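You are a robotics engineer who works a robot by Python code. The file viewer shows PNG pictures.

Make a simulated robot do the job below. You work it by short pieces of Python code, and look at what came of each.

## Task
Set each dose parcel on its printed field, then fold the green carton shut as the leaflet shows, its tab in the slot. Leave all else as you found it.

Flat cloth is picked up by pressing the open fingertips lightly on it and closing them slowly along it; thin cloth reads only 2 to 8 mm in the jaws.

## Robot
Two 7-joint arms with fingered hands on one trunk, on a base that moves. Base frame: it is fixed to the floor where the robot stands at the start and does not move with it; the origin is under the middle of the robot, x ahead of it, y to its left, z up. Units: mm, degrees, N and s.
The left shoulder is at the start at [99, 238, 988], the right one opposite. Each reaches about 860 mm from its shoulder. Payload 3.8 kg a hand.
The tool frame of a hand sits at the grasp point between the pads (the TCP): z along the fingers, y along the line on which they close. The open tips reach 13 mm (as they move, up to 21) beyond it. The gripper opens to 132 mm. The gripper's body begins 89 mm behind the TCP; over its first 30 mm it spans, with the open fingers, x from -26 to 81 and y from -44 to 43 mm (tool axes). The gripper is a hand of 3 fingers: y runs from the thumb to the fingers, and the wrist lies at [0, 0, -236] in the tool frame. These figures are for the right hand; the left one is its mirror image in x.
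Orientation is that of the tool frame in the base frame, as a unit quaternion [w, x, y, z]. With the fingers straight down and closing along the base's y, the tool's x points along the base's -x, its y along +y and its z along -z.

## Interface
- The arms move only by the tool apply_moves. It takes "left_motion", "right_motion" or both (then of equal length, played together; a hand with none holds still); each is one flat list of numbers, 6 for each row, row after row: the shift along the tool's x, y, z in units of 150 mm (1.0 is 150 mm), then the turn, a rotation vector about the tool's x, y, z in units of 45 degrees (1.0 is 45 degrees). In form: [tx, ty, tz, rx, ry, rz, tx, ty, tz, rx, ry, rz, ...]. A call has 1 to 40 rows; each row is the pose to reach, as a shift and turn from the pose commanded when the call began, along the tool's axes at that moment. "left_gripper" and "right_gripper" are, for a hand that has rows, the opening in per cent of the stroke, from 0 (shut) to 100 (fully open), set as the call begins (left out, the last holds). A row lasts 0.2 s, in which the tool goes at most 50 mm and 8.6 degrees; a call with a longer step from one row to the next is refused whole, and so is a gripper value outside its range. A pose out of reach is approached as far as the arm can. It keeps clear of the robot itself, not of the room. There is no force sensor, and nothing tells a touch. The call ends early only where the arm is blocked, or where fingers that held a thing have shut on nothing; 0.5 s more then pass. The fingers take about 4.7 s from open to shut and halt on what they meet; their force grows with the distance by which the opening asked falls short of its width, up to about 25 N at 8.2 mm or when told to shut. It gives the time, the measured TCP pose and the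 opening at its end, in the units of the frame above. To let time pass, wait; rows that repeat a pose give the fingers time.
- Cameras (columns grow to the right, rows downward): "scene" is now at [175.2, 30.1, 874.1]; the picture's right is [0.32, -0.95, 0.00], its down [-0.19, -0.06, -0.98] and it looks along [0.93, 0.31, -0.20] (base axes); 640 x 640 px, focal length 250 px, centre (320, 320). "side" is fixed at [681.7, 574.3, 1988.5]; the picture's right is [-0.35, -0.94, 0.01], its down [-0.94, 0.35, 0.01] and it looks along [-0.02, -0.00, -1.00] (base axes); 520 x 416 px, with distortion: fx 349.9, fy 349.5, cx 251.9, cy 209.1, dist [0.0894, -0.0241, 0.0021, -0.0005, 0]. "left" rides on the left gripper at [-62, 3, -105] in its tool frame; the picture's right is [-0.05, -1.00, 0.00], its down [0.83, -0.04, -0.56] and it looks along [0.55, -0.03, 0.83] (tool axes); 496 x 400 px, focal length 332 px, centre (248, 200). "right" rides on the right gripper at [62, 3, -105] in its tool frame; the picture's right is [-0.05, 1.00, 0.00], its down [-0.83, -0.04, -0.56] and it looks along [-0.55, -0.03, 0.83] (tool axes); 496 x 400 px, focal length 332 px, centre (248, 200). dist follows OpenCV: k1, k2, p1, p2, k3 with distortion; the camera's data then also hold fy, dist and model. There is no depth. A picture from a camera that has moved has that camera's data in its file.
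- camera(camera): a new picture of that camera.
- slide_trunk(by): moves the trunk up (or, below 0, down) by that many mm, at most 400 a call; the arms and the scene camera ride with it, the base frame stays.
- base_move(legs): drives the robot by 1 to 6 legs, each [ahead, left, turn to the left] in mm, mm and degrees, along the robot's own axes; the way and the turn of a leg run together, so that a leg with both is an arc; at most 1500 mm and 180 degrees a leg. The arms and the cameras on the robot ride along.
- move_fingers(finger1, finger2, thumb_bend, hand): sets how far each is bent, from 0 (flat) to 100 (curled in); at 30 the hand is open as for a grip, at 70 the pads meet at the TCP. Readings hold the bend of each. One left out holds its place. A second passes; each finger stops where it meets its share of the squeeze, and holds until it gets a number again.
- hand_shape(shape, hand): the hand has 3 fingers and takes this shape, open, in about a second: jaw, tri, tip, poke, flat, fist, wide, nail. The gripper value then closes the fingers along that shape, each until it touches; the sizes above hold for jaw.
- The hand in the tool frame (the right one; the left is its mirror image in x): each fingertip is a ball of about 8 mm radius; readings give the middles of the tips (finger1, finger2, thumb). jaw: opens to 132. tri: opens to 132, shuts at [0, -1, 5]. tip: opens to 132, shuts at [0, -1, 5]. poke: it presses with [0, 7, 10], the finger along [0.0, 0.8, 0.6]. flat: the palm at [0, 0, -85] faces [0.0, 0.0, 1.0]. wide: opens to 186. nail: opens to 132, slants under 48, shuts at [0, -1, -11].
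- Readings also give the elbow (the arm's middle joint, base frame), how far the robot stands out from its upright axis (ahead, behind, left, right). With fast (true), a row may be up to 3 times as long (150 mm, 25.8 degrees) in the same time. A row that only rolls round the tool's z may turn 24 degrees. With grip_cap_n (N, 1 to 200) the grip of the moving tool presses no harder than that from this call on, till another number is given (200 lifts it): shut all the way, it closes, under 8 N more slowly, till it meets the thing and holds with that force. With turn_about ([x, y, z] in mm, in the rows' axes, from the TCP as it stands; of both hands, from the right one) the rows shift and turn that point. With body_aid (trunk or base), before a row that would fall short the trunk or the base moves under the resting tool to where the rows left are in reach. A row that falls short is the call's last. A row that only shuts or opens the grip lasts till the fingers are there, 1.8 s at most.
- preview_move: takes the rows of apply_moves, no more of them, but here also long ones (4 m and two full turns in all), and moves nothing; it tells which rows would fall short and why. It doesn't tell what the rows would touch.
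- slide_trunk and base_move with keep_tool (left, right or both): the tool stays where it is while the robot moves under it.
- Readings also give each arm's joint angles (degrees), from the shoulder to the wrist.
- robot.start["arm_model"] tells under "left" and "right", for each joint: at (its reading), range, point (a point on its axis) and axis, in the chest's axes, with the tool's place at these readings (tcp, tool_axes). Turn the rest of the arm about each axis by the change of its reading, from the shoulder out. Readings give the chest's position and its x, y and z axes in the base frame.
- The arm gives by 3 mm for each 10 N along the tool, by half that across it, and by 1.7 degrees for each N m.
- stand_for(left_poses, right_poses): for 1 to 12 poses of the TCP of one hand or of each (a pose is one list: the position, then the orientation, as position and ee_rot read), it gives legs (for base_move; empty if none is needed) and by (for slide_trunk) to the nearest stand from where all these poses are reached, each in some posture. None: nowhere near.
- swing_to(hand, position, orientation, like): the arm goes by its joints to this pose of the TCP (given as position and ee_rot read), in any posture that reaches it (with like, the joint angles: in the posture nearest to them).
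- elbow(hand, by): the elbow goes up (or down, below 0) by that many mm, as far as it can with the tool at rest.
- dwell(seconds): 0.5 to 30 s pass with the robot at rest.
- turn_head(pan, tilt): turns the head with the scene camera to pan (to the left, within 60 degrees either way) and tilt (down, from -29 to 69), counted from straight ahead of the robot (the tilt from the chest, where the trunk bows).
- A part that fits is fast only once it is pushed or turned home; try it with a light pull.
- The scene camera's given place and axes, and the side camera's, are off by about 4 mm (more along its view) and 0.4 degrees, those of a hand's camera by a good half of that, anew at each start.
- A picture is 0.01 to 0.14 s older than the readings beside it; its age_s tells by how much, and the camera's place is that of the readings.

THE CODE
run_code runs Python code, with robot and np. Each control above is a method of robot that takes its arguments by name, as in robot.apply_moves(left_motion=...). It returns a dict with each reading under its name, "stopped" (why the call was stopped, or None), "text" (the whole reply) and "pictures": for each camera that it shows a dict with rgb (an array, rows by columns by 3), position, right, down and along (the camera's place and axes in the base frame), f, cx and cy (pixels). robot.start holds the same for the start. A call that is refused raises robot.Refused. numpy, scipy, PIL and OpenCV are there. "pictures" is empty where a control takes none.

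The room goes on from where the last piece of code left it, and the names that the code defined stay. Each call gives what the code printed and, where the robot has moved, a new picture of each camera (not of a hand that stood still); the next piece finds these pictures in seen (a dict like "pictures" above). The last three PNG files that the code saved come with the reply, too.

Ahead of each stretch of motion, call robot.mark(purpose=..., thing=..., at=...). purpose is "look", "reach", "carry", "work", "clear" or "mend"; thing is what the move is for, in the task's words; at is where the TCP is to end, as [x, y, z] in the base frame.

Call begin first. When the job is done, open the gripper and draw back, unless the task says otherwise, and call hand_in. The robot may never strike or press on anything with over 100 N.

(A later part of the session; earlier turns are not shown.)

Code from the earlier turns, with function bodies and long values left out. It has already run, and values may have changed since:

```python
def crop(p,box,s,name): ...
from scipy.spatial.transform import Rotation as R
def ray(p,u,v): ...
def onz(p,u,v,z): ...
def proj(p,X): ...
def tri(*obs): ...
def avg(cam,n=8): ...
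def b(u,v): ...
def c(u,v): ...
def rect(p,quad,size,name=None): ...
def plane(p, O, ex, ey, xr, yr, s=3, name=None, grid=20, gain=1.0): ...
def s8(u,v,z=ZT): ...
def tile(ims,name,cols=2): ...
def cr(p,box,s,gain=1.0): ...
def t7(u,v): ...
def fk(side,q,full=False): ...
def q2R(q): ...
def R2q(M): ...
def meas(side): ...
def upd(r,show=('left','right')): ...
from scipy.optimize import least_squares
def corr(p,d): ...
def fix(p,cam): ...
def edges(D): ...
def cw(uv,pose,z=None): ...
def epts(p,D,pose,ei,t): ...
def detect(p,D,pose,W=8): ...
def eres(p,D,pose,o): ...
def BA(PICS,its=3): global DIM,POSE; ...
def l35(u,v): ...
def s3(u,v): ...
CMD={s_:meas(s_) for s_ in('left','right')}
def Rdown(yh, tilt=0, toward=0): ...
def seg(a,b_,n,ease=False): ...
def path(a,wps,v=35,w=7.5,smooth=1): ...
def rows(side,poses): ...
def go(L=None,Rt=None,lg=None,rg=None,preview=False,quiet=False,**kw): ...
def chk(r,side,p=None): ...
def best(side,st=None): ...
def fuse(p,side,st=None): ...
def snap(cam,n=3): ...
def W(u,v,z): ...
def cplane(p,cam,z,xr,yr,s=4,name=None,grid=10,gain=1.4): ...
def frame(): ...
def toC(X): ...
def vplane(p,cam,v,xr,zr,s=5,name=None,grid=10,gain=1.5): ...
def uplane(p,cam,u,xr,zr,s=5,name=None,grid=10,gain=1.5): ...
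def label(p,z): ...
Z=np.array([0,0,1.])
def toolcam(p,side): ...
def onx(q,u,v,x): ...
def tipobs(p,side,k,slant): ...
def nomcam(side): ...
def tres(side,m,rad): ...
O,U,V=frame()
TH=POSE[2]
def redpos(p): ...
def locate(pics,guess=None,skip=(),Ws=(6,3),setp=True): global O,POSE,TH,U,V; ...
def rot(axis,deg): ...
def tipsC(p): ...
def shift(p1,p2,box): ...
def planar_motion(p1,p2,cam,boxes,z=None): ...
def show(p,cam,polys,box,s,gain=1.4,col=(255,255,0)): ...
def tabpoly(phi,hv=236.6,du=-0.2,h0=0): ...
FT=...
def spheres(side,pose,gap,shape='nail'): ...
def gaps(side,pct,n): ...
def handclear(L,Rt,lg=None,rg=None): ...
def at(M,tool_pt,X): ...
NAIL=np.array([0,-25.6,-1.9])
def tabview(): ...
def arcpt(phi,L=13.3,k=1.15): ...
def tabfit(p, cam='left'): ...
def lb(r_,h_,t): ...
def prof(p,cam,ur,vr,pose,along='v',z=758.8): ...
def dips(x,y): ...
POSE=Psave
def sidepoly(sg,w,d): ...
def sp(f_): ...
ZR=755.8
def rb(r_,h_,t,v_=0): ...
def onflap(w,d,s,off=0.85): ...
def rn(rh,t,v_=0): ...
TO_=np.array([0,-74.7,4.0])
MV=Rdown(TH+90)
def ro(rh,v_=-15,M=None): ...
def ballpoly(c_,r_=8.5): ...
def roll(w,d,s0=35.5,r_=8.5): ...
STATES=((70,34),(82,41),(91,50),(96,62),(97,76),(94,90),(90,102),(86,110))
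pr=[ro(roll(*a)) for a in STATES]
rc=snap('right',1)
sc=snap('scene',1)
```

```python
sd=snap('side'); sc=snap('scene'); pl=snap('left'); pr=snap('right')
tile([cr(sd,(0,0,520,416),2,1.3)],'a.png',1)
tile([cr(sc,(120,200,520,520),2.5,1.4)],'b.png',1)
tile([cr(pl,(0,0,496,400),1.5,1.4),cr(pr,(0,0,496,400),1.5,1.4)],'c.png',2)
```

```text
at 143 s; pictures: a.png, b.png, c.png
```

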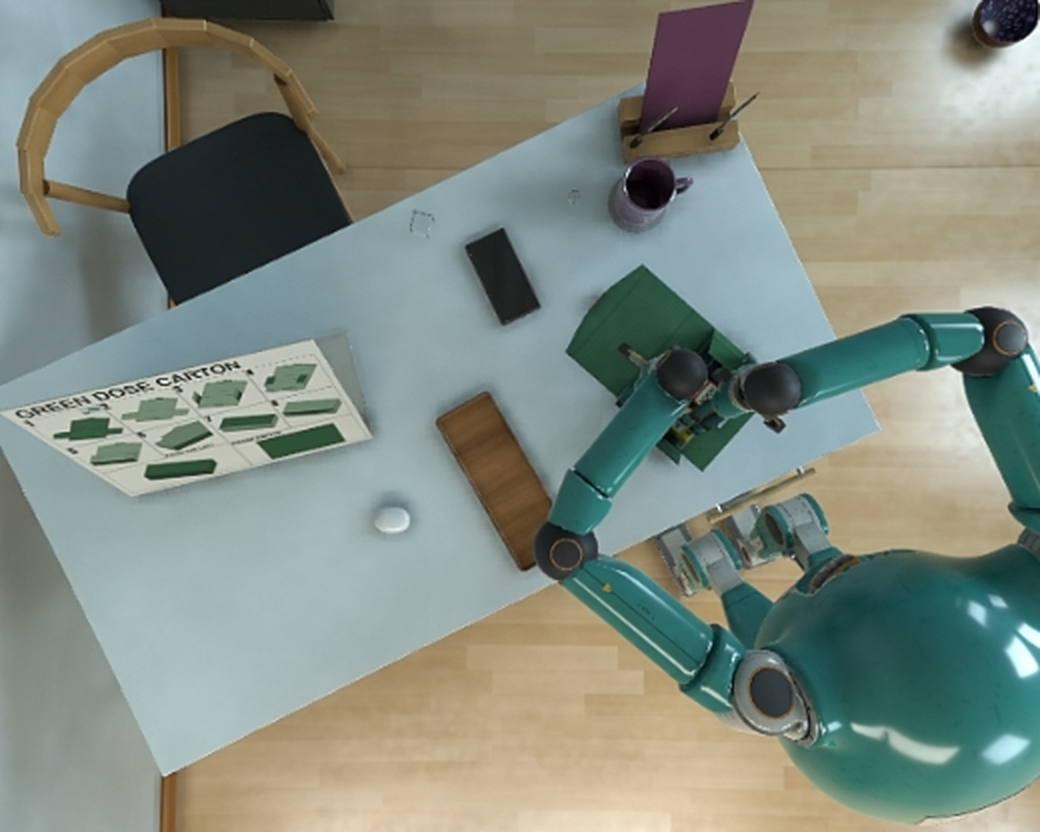

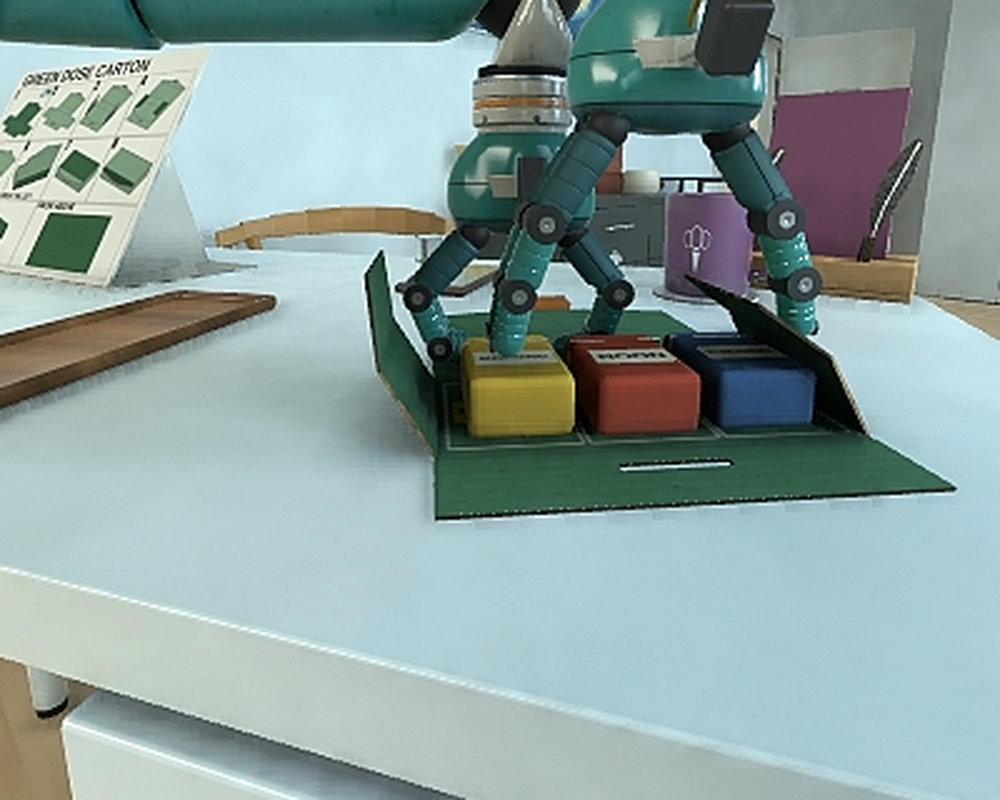

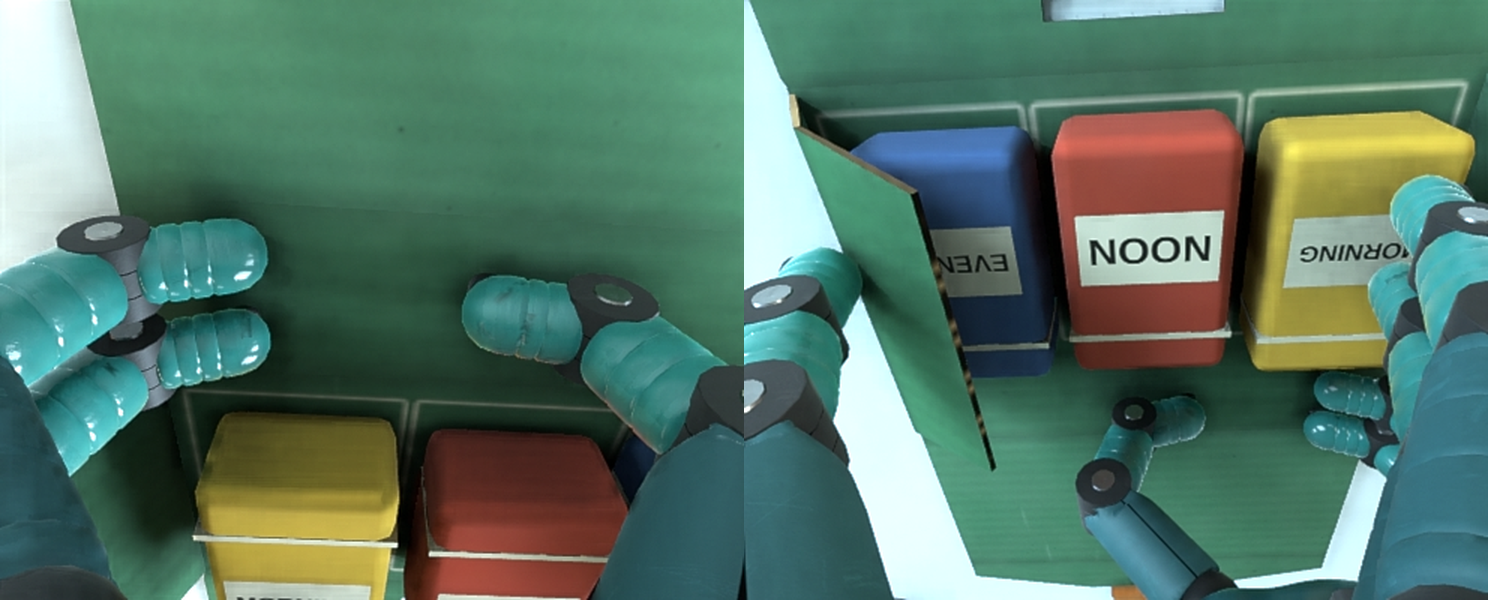

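```python
locate([('side',sd),('scene',sc),('right',pr),('left',pl)],skip=range(4,14))
a=cplane(pr,'right',789,(-110,110),(-60,60),5)
b=cplane(pr,'right',760.2,(-110,110),(-90,30),5)
tile([a,b],'a.png',1)
for k in FT:
    g,T=FT[k]; print(k)
    for gi,t in zip(g,T): print(round(gi,1),np.round(t,1).tolist())
print(tipsC(pr),tipsC(pl))
print(toC(CMD['right'][0]),toC(CMD['left'][0]))
```

```text
pose [592.14, 235.21, 28.51] n [113, 82, 76, 9] rms 0.52
jaw
0 [[44.0, -45.0], [27.0, -14.0], [8.0, 5.0], [-46.0, -45.0], [-24.0, -14.0], [-9.0, 4.0]]
45 [[50.4, -49.2], [43.3, -17.5], [31.0, 5.0], [-53.6, -48.0], [-37.8, -17.8], [-32.0, 4.0]]
73 [[53.2, -51.5], [52.1, -20.5], [44.0, 5.0], [-58.6, -50.2], [-48.4, -18.8], [-46.0, 4.0]]
131 [[58.0, -52.0], [70.0, -21.0], [74.0, 5.0], [-56.0, -49.0], [-69.0, -19.0], [-75.0, 4.0]]
nail
0 [[49.0, -48.0], [30.0, -19.0], [8.0, -11.0], [-50.0, -45.0], [-28.0, -18.0], [-9.0, -11.6]]
21 [[54.0, -51.0], [39.1, -21.5], [19.0, -11.0], [-55.2, -47.8], [-38.1, -19.3], [-19.0, -11.6]]
42 [[59.0, -54.0], [47.8, -24.4], [30.0, -10.5], [-58.7, -50.2], [-49.6, -19.7], [-31.0, -11.7]]
48 [[60.0, -54.0], [50.0, -24.4], [33.0, -10.5], [-60.0, -50.2], [-52.0, -19.7], [-34.0, -11.7]]
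56 [[52.0, -50.0], [47.0, -19.0], [36.0, 5.0], [-56.0, -49.0], [-42.0, -18.0], [-37.0, 4.0]]
73 [[53.2, -51.5], [52.1, -20.5], [44.0, 5.0], [-58.6, -50.2], [-48.4, -18.8], [-46.0, 4.0]]
131 [[58.0, -52.0], [70.0, -21.0], [74.0, 5.0], [-56.0, -49.0], [-69.0, -19.0], [-75.0, 4.0]]
[[-66.2 -26.5 803.8]
 [-66.5  -3.2 805.2]
 [ 82.5 -14.3 806.6]] [[-76.9  92.2 767.7]
 [-77.2  67.8 767.9]
 [-16.   80.6 768.6]]
[  7.  -15.2 811.9] [-47.5  79.3 745. ]
at 143 s; pictures: a.png
```

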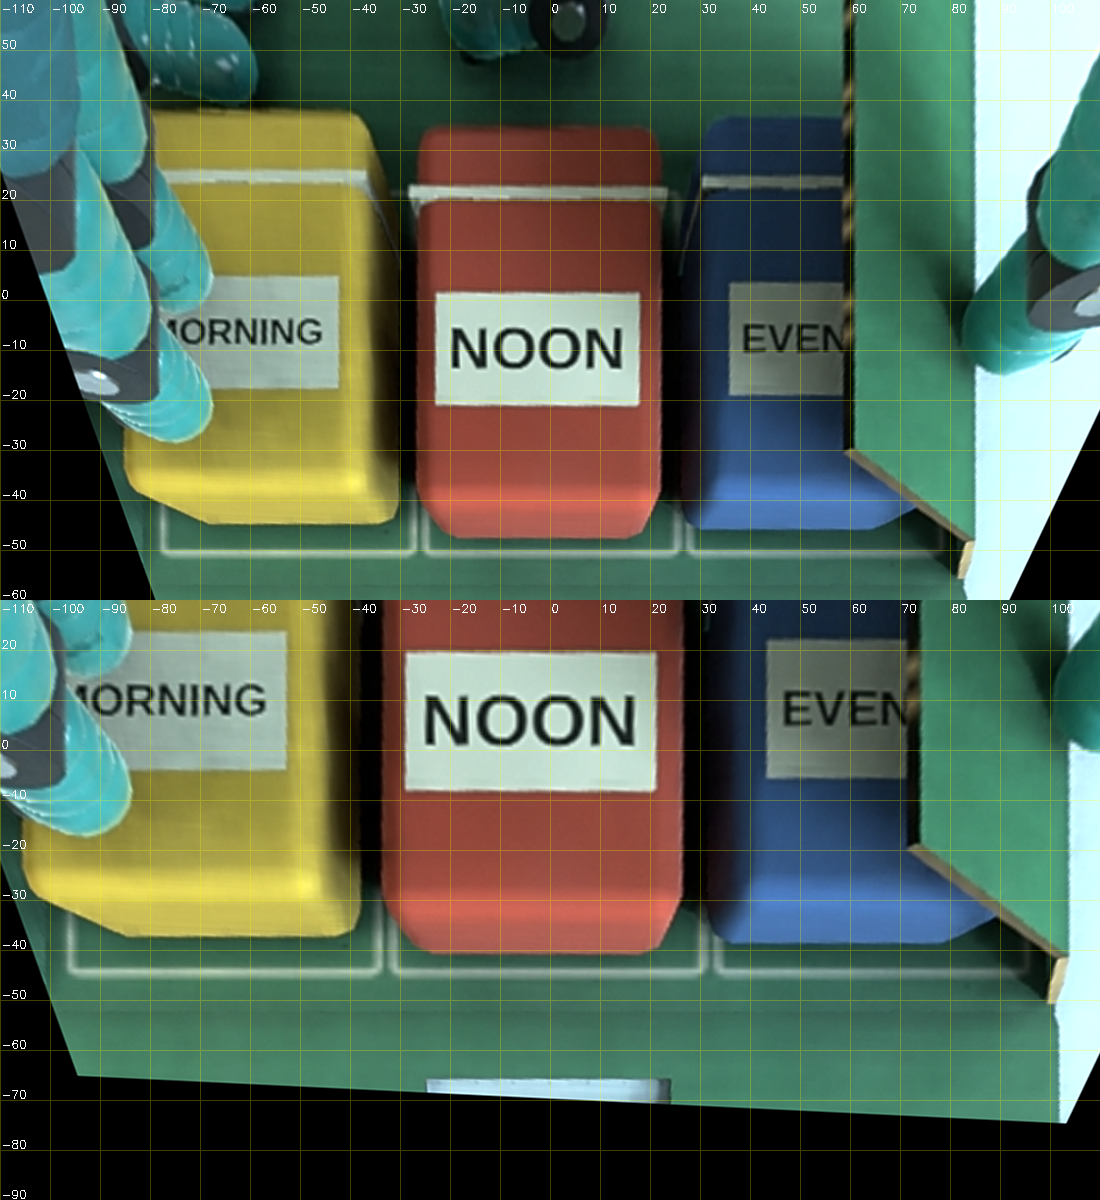

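```python
MV=Rdown(TH+90)
print(np.degrees(R.from_matrix(CMD['right'][1]@MV.T).as_rotvec()))
robot.mark(purpose='mend',thing='blue EVENING dose parcel',at=W(133.5,-2,799).tolist())
upd(robot.hand_shape(shape='jaw',hand='right'),show=())
Rt=path(CMD['right'],[(W(118,-3,811),MV,25),(W(125,-2,805),MV,6)])+seg((W(125,-2,805),MV),(W(125,-2,799),MV),2)
handclear(None,Rt)
go(Rt=Rt)
pr=snap('right'); sc=snap('scene')
print(tipsC(pr))
tile([cr(sc,(220,280,520,440),3.5,1.5)],'b.png',1)
tile([cplane(pr,'right',789,(0,150),(-70,60),5),cr(pr,(0,0,496,400),1.5,1.4)],'a.png',2)
```

```text
[0.  0.  0.1]
0:41(palm/f2pT) z-11,40 1:42(palm/f2pT) z-11,40 2:48(palm/f2m) z-11,40 3:55(thpT/f2dT) z-11,39 4:58(thpT/f2dT) z-11,39 5:60(thpT/f2dT) z-11,36 6:61(thpT/f2dT) z-11,33 7:61(thpT/f2dT) z-11,30 8:61(thpT/f2dT) z-11,27
right [650.2, 125.1, 800.4] [0.001, -0.248, 0.969, 0.007] gap 131.8 tips [[11.9, 75.2, 4.9], [-11.9, 74.7, 5.7], [-0.4, -74.8, 3.8]] q [116.6, 45.7, -68.8, 89.5, 91.0, -94.4, -45.5]
  err right [0.2 0.7 1.4] [0.8 0.1 0.2] t 146.2
[[ 49.2 -13.9 796.2]
 [ 49.6   9.9 795.5]
 [199.1  -1.1 795.4]]
at 146 s; pictures: scene, right, side, b.png, a.png
```

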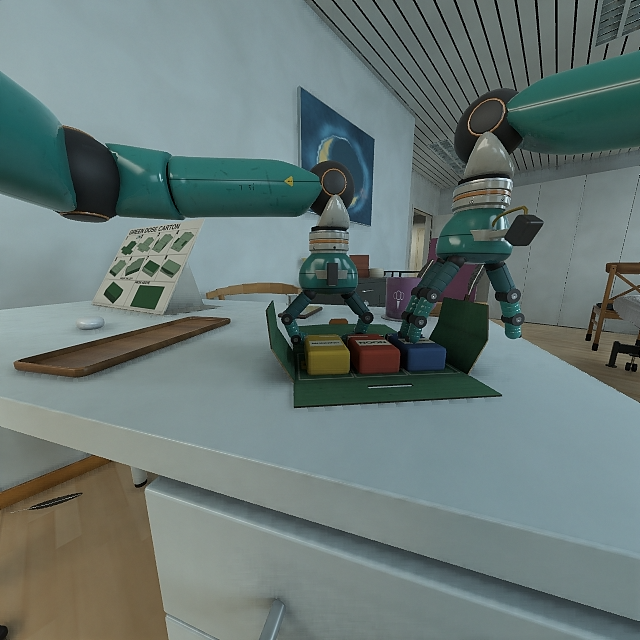

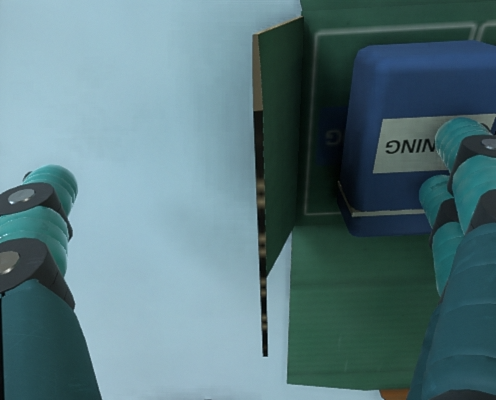

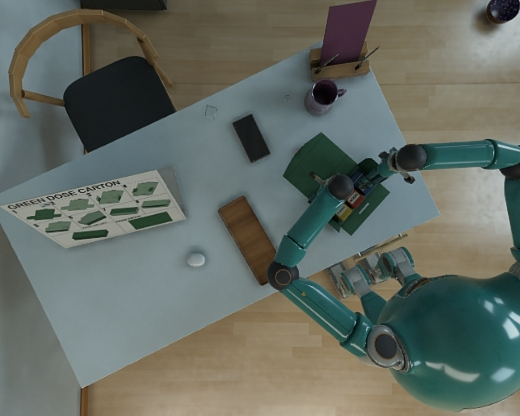

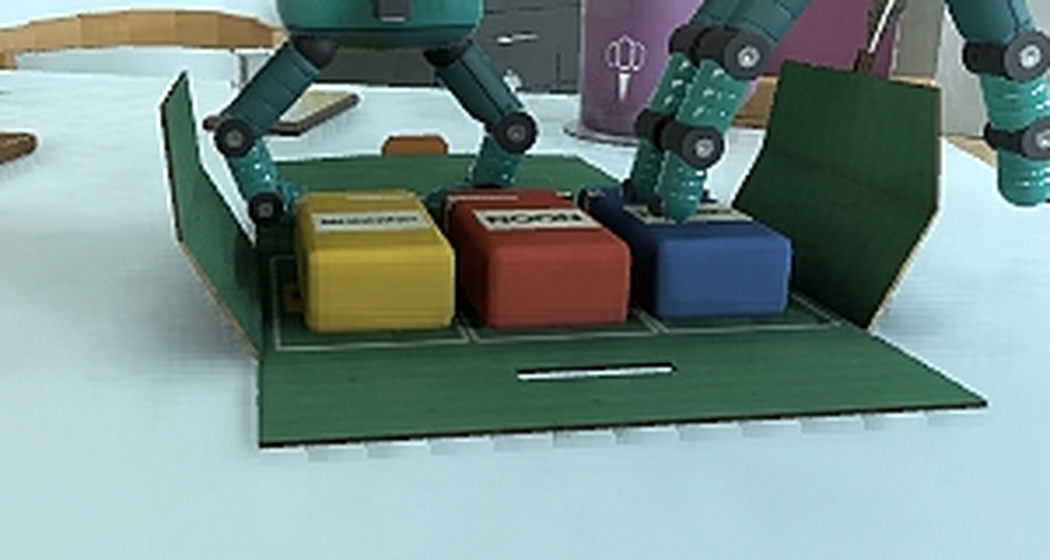

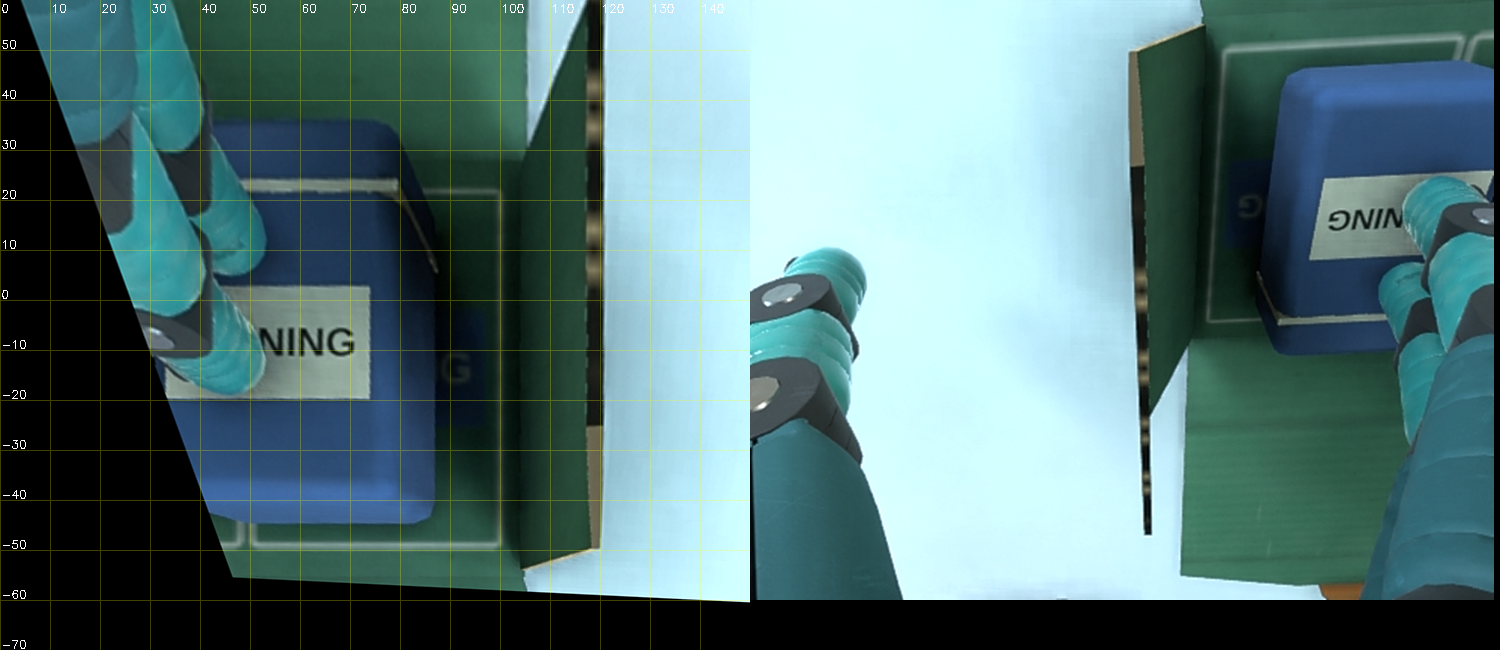

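```python
go(Rt=[(W(125.5,-2,798.4),MV)]+seg((W(125.5,-2,798.4),MV),(W(134.5,-1,798.4),MV),3))
pr=snap('right'); sc=snap('scene')
print(tipsC(pr))
tile([show(sc,'scene',[sidepoly(1,64,28)],(220,280,520,440),3.5,1.5)],'b.png',1)
tile([cplane(pr,'right',789,(0,150),(-70,60),5),cplane(pr,'right',760.2,(0,150),(-70,60),5),show(pr,'right',[sidepoly(1,64,28)],(0,0,496,400),1.5,1.4)],'a.png',2)
```

```text
right [655.2, 119.2, 799.4] [0.001, -0.248, 0.969, 0.01] gap 131.4 tips [[11.7, 75.6, 3.8], [-11.9, 74.7, 5.7], [-0.4, -74.8, 3.8]] q [116.2, 46.5, -68.6, 89.2, 91.0, -94.2, -46.7]
  err right [-0.3  2.7  1. ] [1.1 0.2 0.2] t 147.5
[[ 56.8 -12.4 797. ]
 [ 57.6  11.2 795.2]
 [207.1   0.2 794.4]]
at 147 s; pictures: scene, right, side, b.png, a.png
```

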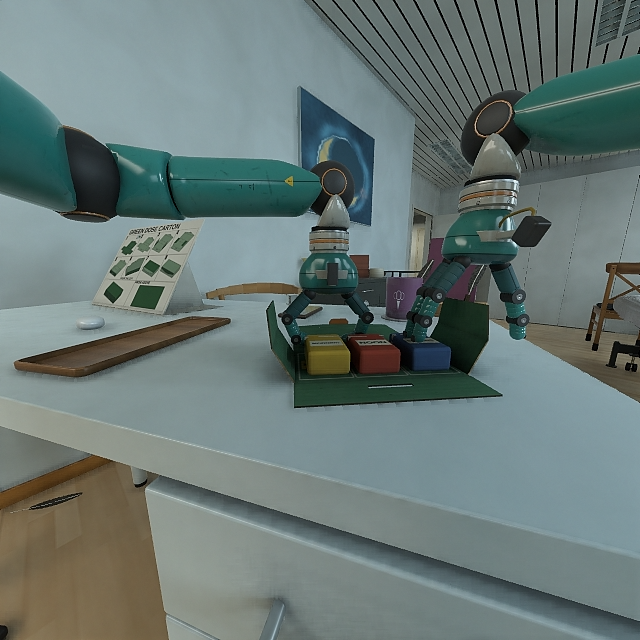

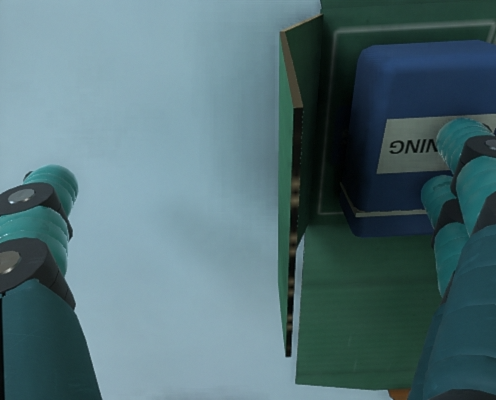

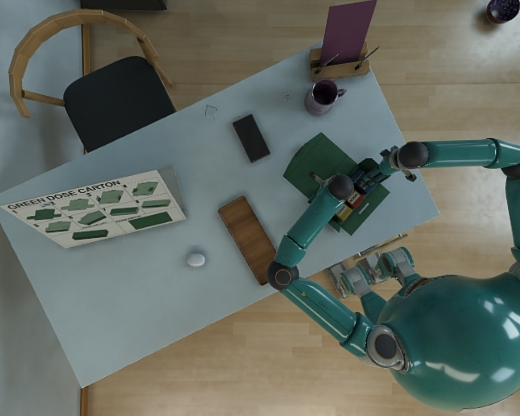

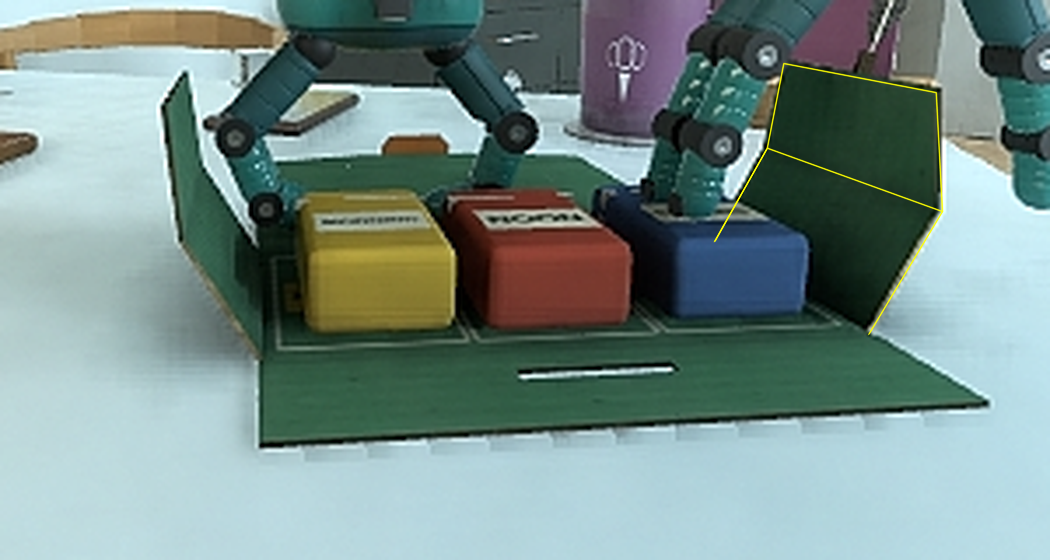

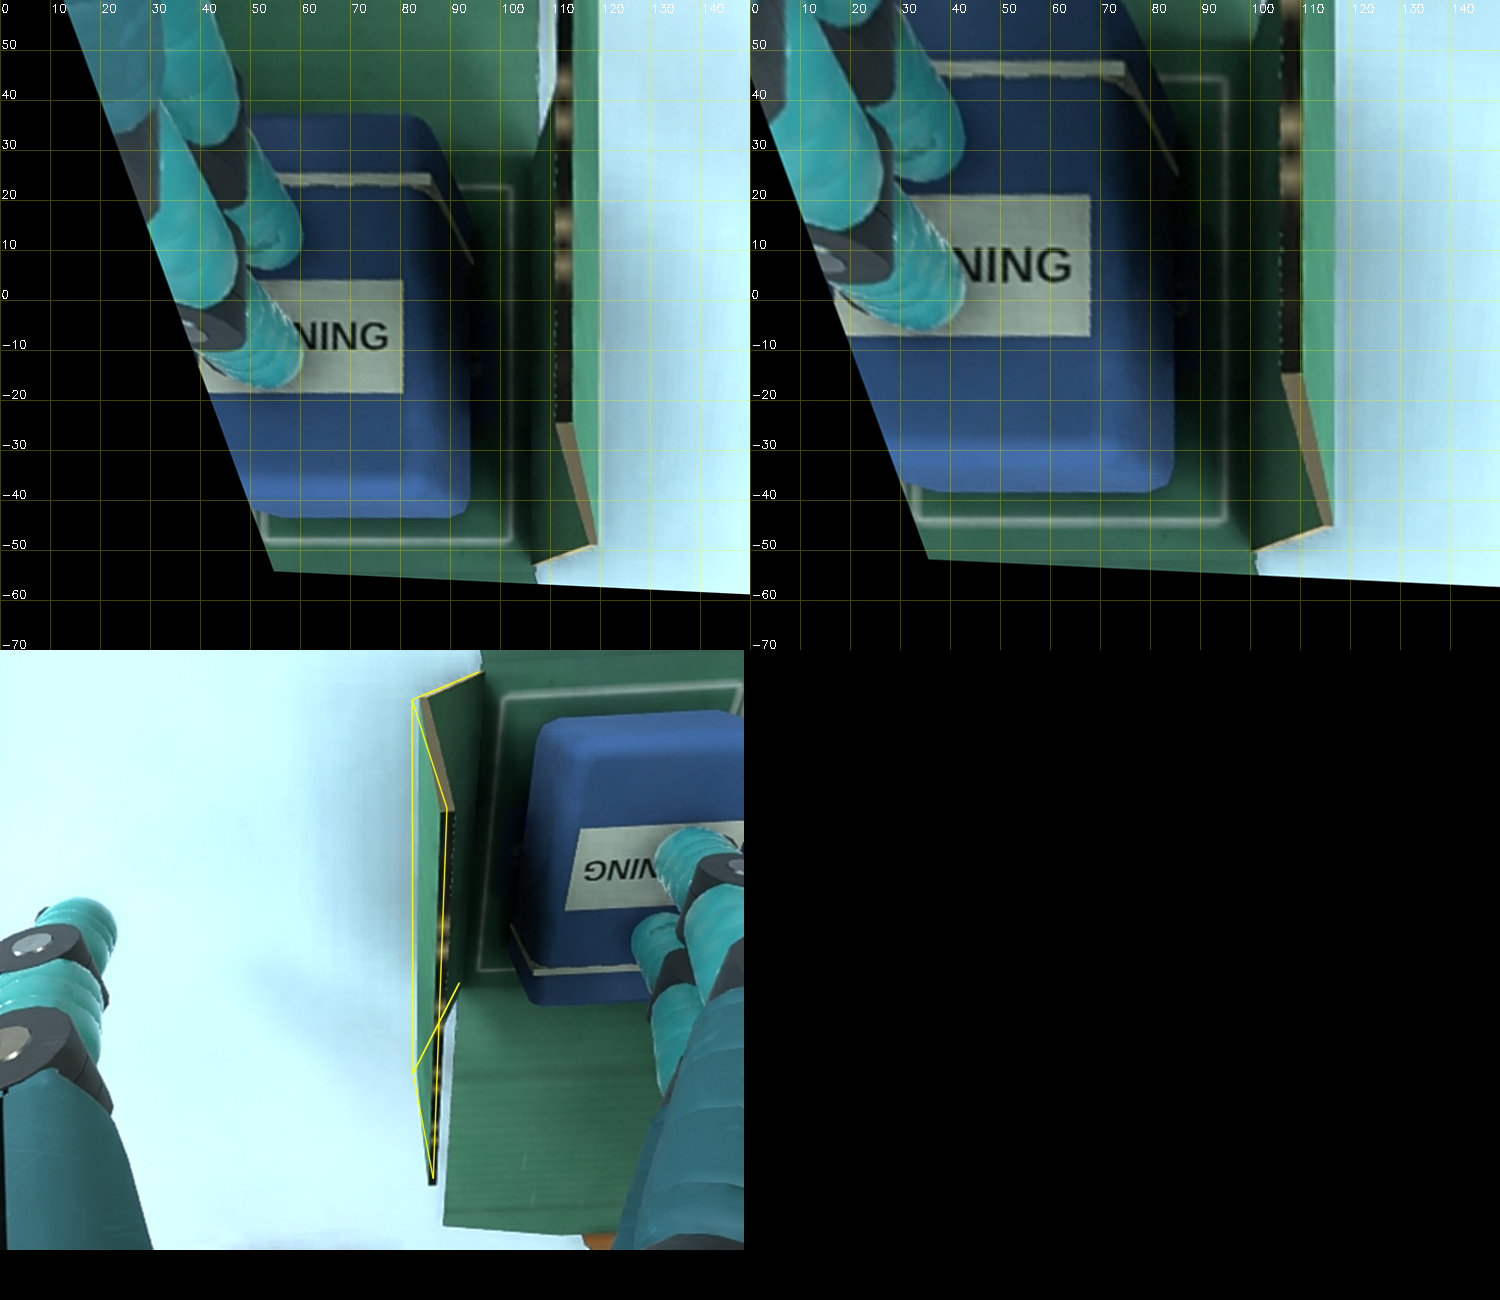

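```python
TJ=np.array([0,-9,4.]); FJ=np.array([0,8,5.])
def groove(sg,w,d,psi,v,yh=90,dz=0,du=0):
    # hand pose with the flap's edge in the groove between the shut fingertips; wrist leans inward by psi
    M=Rdown(TH+yh,psi,TH-90*sg)
    wr=np.radians(w); a=wr+np.radians(d); e=np.array([np.cos(a),np.sin(a)]); n=np.array([np.sin(a),-np.cos(a)])
    P=np.array([0,-1.2])+47*np.array([np.cos(wr),np.sin(wr)])+38.3*e
    rh=lambda X:np.array([sg*(X@U),X[2]])
    t_,f_=rh(M@TJ),rh(M@FJ)
    def dist(c_): q=c_-P; return np.hypot(max(q@e,0),max(abs(q@n)-0.85,0))
    x0=P-rh(M@np.array([0,0,9.]))
    s=least_squares(lambda x:[dist(x+t_)-8.5,dist(x+f_)-7.6],x0)
    return (W(sg*(101.5+s.x[0])+du,v,760.2+s.x[1]+dz),M)
for w,d,psi in[(64,28,0),(62,50,5),(60,75,12),(57,100,18),(54,120,22),(52,132,22)]:
    p_,M=groove(1,w,d,psi,-12); print(w,d,toC(p_),toC(p_+M@TJ),toC(p_+M@FJ),toC(p_+M@np.array([0,0,-236.])))
g0=groove(1,64,28,0,-12)
robot.mark(purpose='reach',thing='right dust flap of the green carton',at=g0[0].tolist())
Rt=[(W(134,-1,803),MV)]+seg((W(134,-1,803),MV),(g0[0]+9*Z,MV),19,ease=False)
Rt+= [Rt[-1]]*2
handclear(None,[groove(1,54,120,22,-12)],rg=0)
go(Rt=Rt,rg=0)
pr=snap('right'); sc=snap('scene')
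print(tipsC(pr))
tile([show(sc,'scene',[sidepoly(1,64,28)],(320,230,560,410),4,1.5),show(pr,'right',[sidepoly(1,64,28)],(0,0,496,400),1.8,1.4)],'a.png',2)
```

```text
64 28 [120.6 -12.  846.5] [129.6 -12.  842.5] [112.6 -12.  841.5] [ 120.6  -12.  1082.5]
62 50 [108.5 -12.  842.9] [117.8 -12.  839.7] [101.  -12.  837.2] [  87.9  -12.  1078. ]
60 75 [ 96.6 -12.  833.8] [106.2 -12.  831.7] [ 89.8 -12.  827.2] [  47.5  -12.  1064.6]
57 100 [ 90.1 -12.  821.1] [ 99.9 -12.  820.1] [ 84.  -12.  813.9] [  17.2  -12.  1045.6]
54 120 [ 89.1 -12.  809.9] [ 98.9 -12.  809.6] [ 83.5 -12.  802.3] [   0.7  -12.  1028.8]
52 132 [ 90.3 -12.  803.6] [100.2 -12.  803.3] [ 84.8 -12.  796. ] [   1.9  -12.  1022.4]
0:24(wrist/wrist) z-11,11
right [639.0, 123.5, 853.8] [0.002, -0.248, 0.969, 0.0] gap 0.6 tips [[12.2, 6.0, 6.0], [-11.7, 5.3, 4.4], [-0.3, -11.4, 3.4]] q [121.4, 46.9, -67.0, 90.8, 95.2, -99.1, -43.5]
  err right [-0.2 -0.  -1.7] [ 0.1 -0.2  0.2] t 152.4
[[115.  -24.1 847.6]
 [115.6  -0.2 849.3]
 [132.3 -11.5 850.3]]
at 152 s; pictures: scene, right, side, a.png
```

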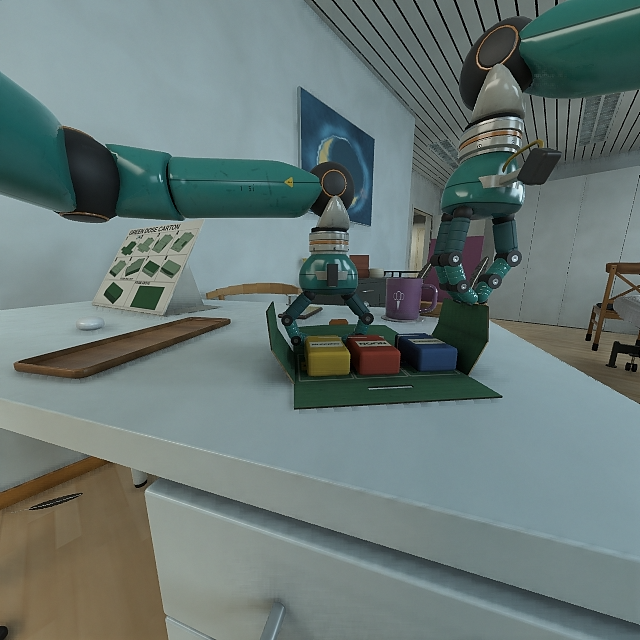

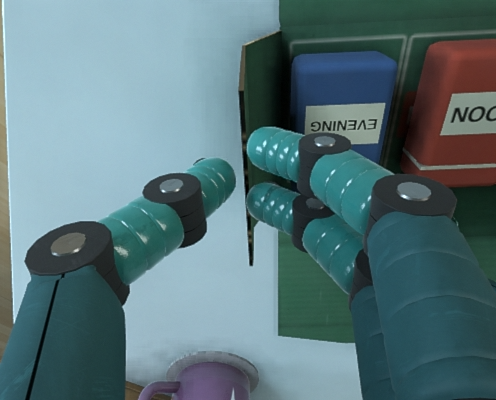

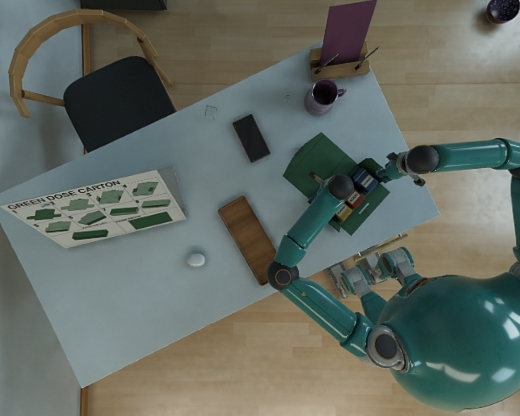

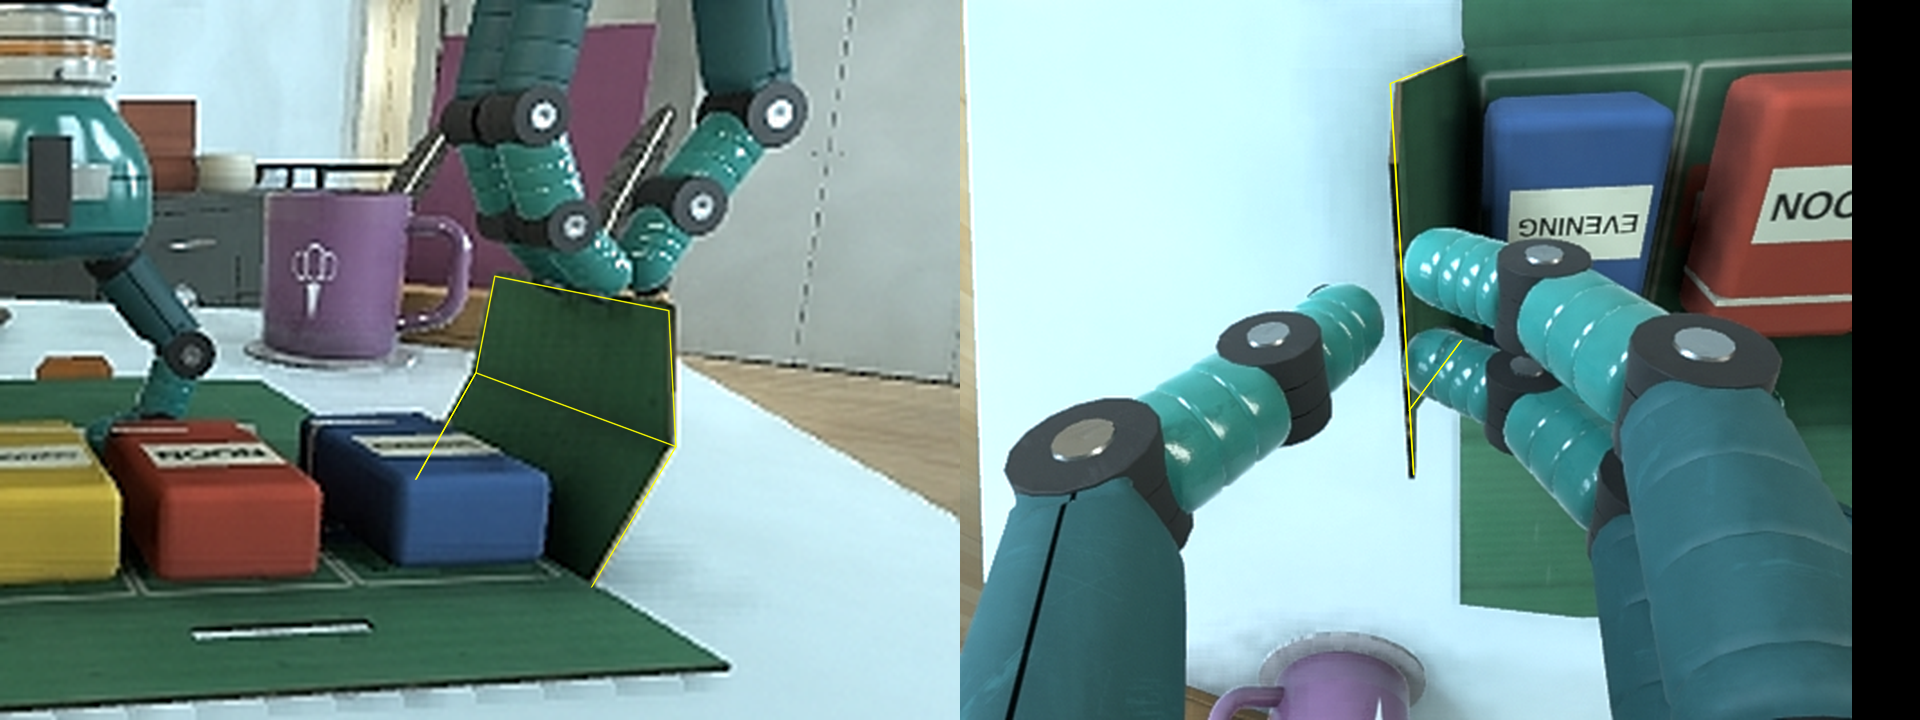

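```python
print(pr['tips'])
TJ=np.array([0,-11.4,3.5]); FJ=np.array([0,5.6,5.2])
def fold_path(sg,ds,w0,v,d0=28,w1=52,psi1=22,**kw):
    return [groove(sg,np.interp(d,[d0,132],[w0,w1]),d,np.interp(d,[d0,115],[0,psi1]),v,**kw) for d in ds]
robot.mark(purpose='work',thing='right dust flap of the green carton',at=groove(1,52,132,22,-12)[0].tolist())
g0=groove(1,65,28,0,-12)
Rt=[(g0[0]+3.5*Z,MV)]+fold_path(1,[28,38,48,59,70],65,-12)
go(Rt=Rt)
pr=snap('right'); sc=snap('scene')
print(tipsC(pr))
tile([show(sc,'scene',[sidepoly(1,60,70)],(320,230,560,410),4,1.5),show(pr,'right',[sidepoly(1,60,70)],(0,0,496,400),1.8,1.4)],'a.png',2)
```

```text
[[ 12.2   6.    6. ]
 [-11.7   5.3   4.4]
 [ -0.3 -11.4   3.4]]
right [628.2, 144.4, 834.8] [0.026, -0.246, 0.965, -0.089] gap 0.2 tips [[12.5, 1.6, 5.0], [-11.0, 2.3, 4.5], [-0.5, -5.2, 2.9]] q [124.2, 39.4, -72.4, 90.8, 89.4, -102.7, -36.9]
  err right [ 0.3  0.2 -0.4] [ 0.2 -0.3  0.1] t 154.1
[[ 97.  -23.5 829.8]
 [ 96.1  -0.  830.3]
 [103.2 -10.5 833.2]]
at 154 s; pictures: scene, right, side, a.png
```

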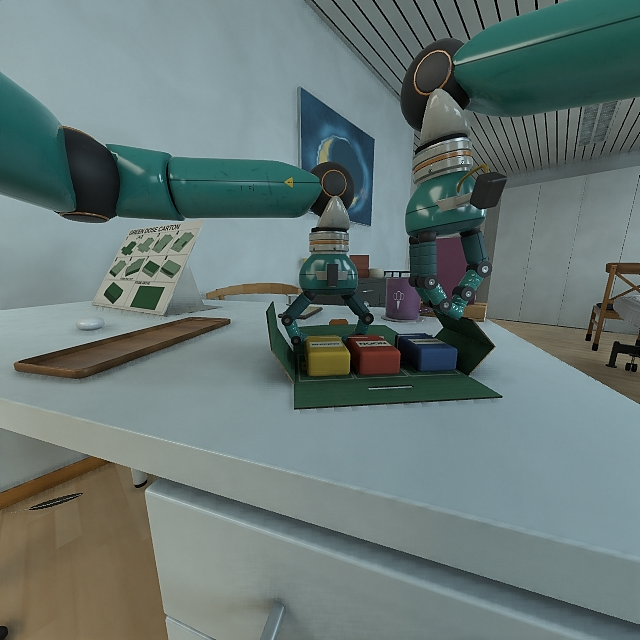

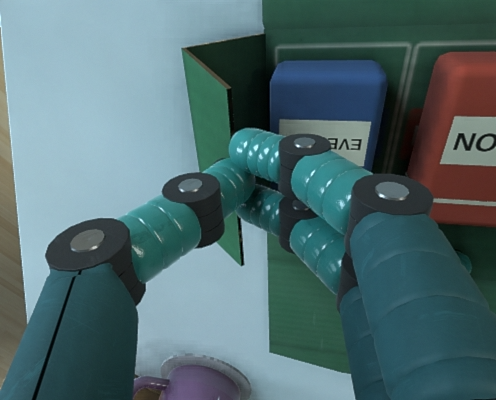

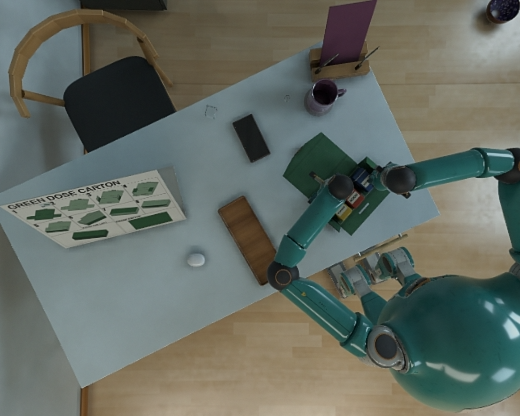

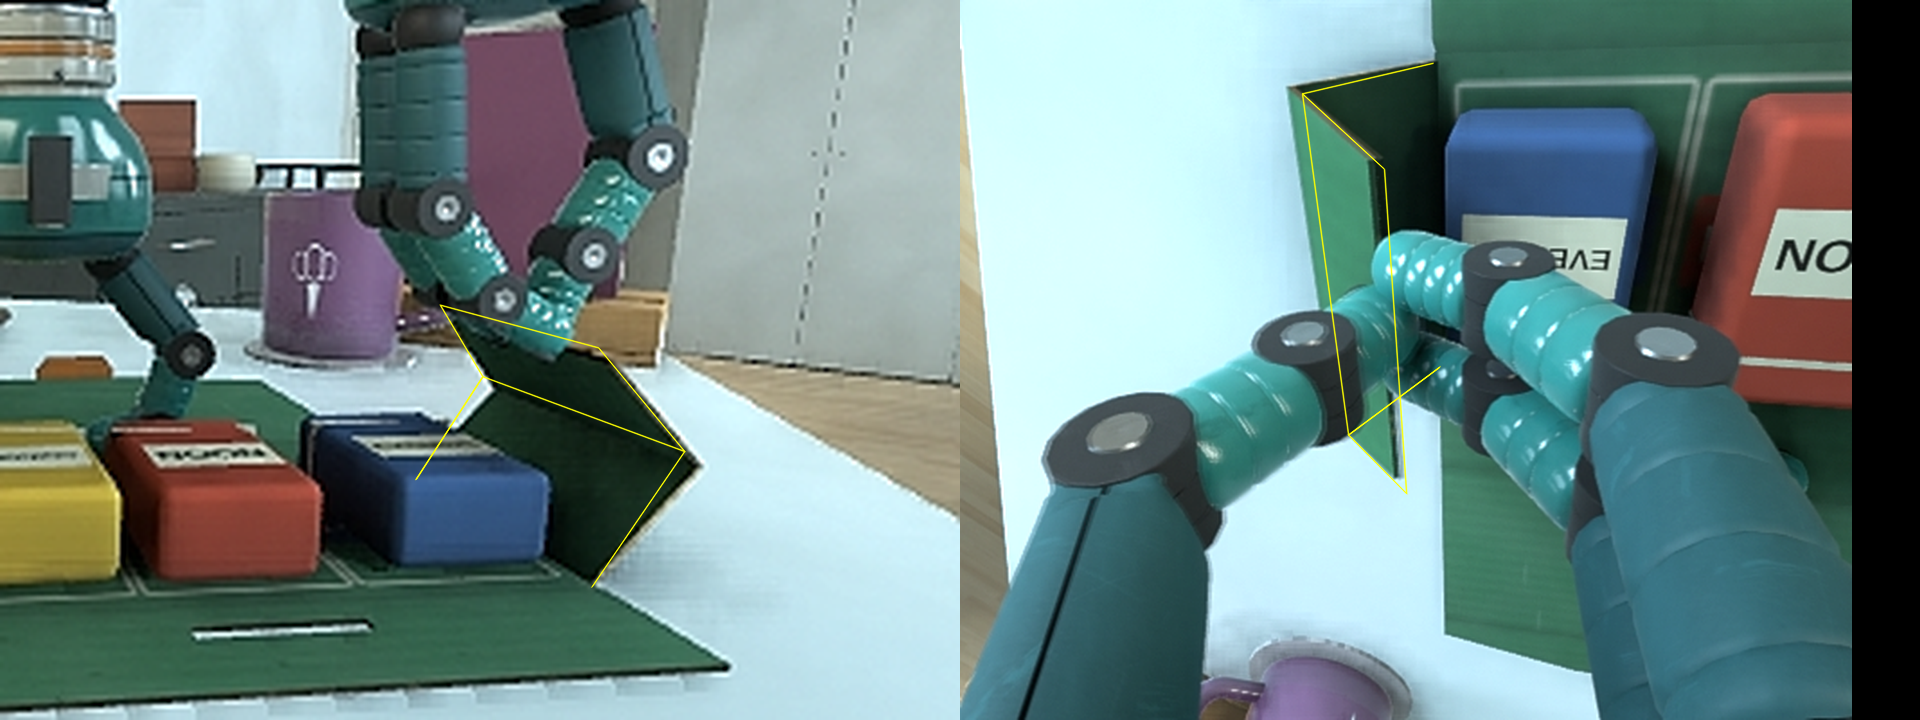

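```python
TJ=np.array([0,-5.2,2.9]); FJ=np.array([0,2,4.7])
def state_from_hand(sg,psi,v,side='right'):
    p_=best(side)[0]
    s=least_squares(lambda x:(groove(sg,x[0],x[1],psi,v)[0]-p_)@np.array([U,Z]).T,[55,80],diff_step=1e-2); return s.x
print(state_from_hand(1,10.6,-12))
Rt=[groove(1,w,d,psi,-12) for w,d,psi in[(53,86,13),(52,95,15.5),(51,104,18),(50.5,112,20),(50,119,21),(49.5,125,21)]]
print([toC(p[0]) for p in Rt], toC(CMD['right'][0]))
go(Rt=Rt)
pr=snap('right'); sc=snap('scene')
print(tipsC(pr))
tile([show(sc,'scene',[sidepoly(1,49.5,125)],(320,230,560,410),4,1.5),show(pr,'right',[sidepoly(1,49.5,125)],(0,0,496,400),1.8,1.4)],'a.png',2)
```

```text
[54.3 81.2]
[array([ 96.7, -12. , 832.4]), array([ 93.6, -12. , 827.5]), array([ 91.1, -12. , 822.1]), array([ 89.2, -12. , 817. ]), array([ 88.1, -12. , 812.5]), array([ 87.9, -12. , 808.6])] [ 97.  -12.  835.2]
right [623.1, 151.3, 807.9] [0.045, -0.243, 0.953, -0.177] gap 0.2 tips [[12.5, 1.6, 5.0], [-11.0, 2.3, 4.5], [0.2, -6.0, 2.6]] q [131.2, 33.5, -86.4, 89.8, 90.0, -99.8, -31.9]
  err right [-0.4 -1.  -0.7] [-0.  -0.   0.1] t 156.0
[[ 89.2 -25.6 802.2]
 [ 88.3  -2.1 802.4]
 [ 95.4 -13.3 807.2]]
at 156 s; pictures: scene, right, side, a.png
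```

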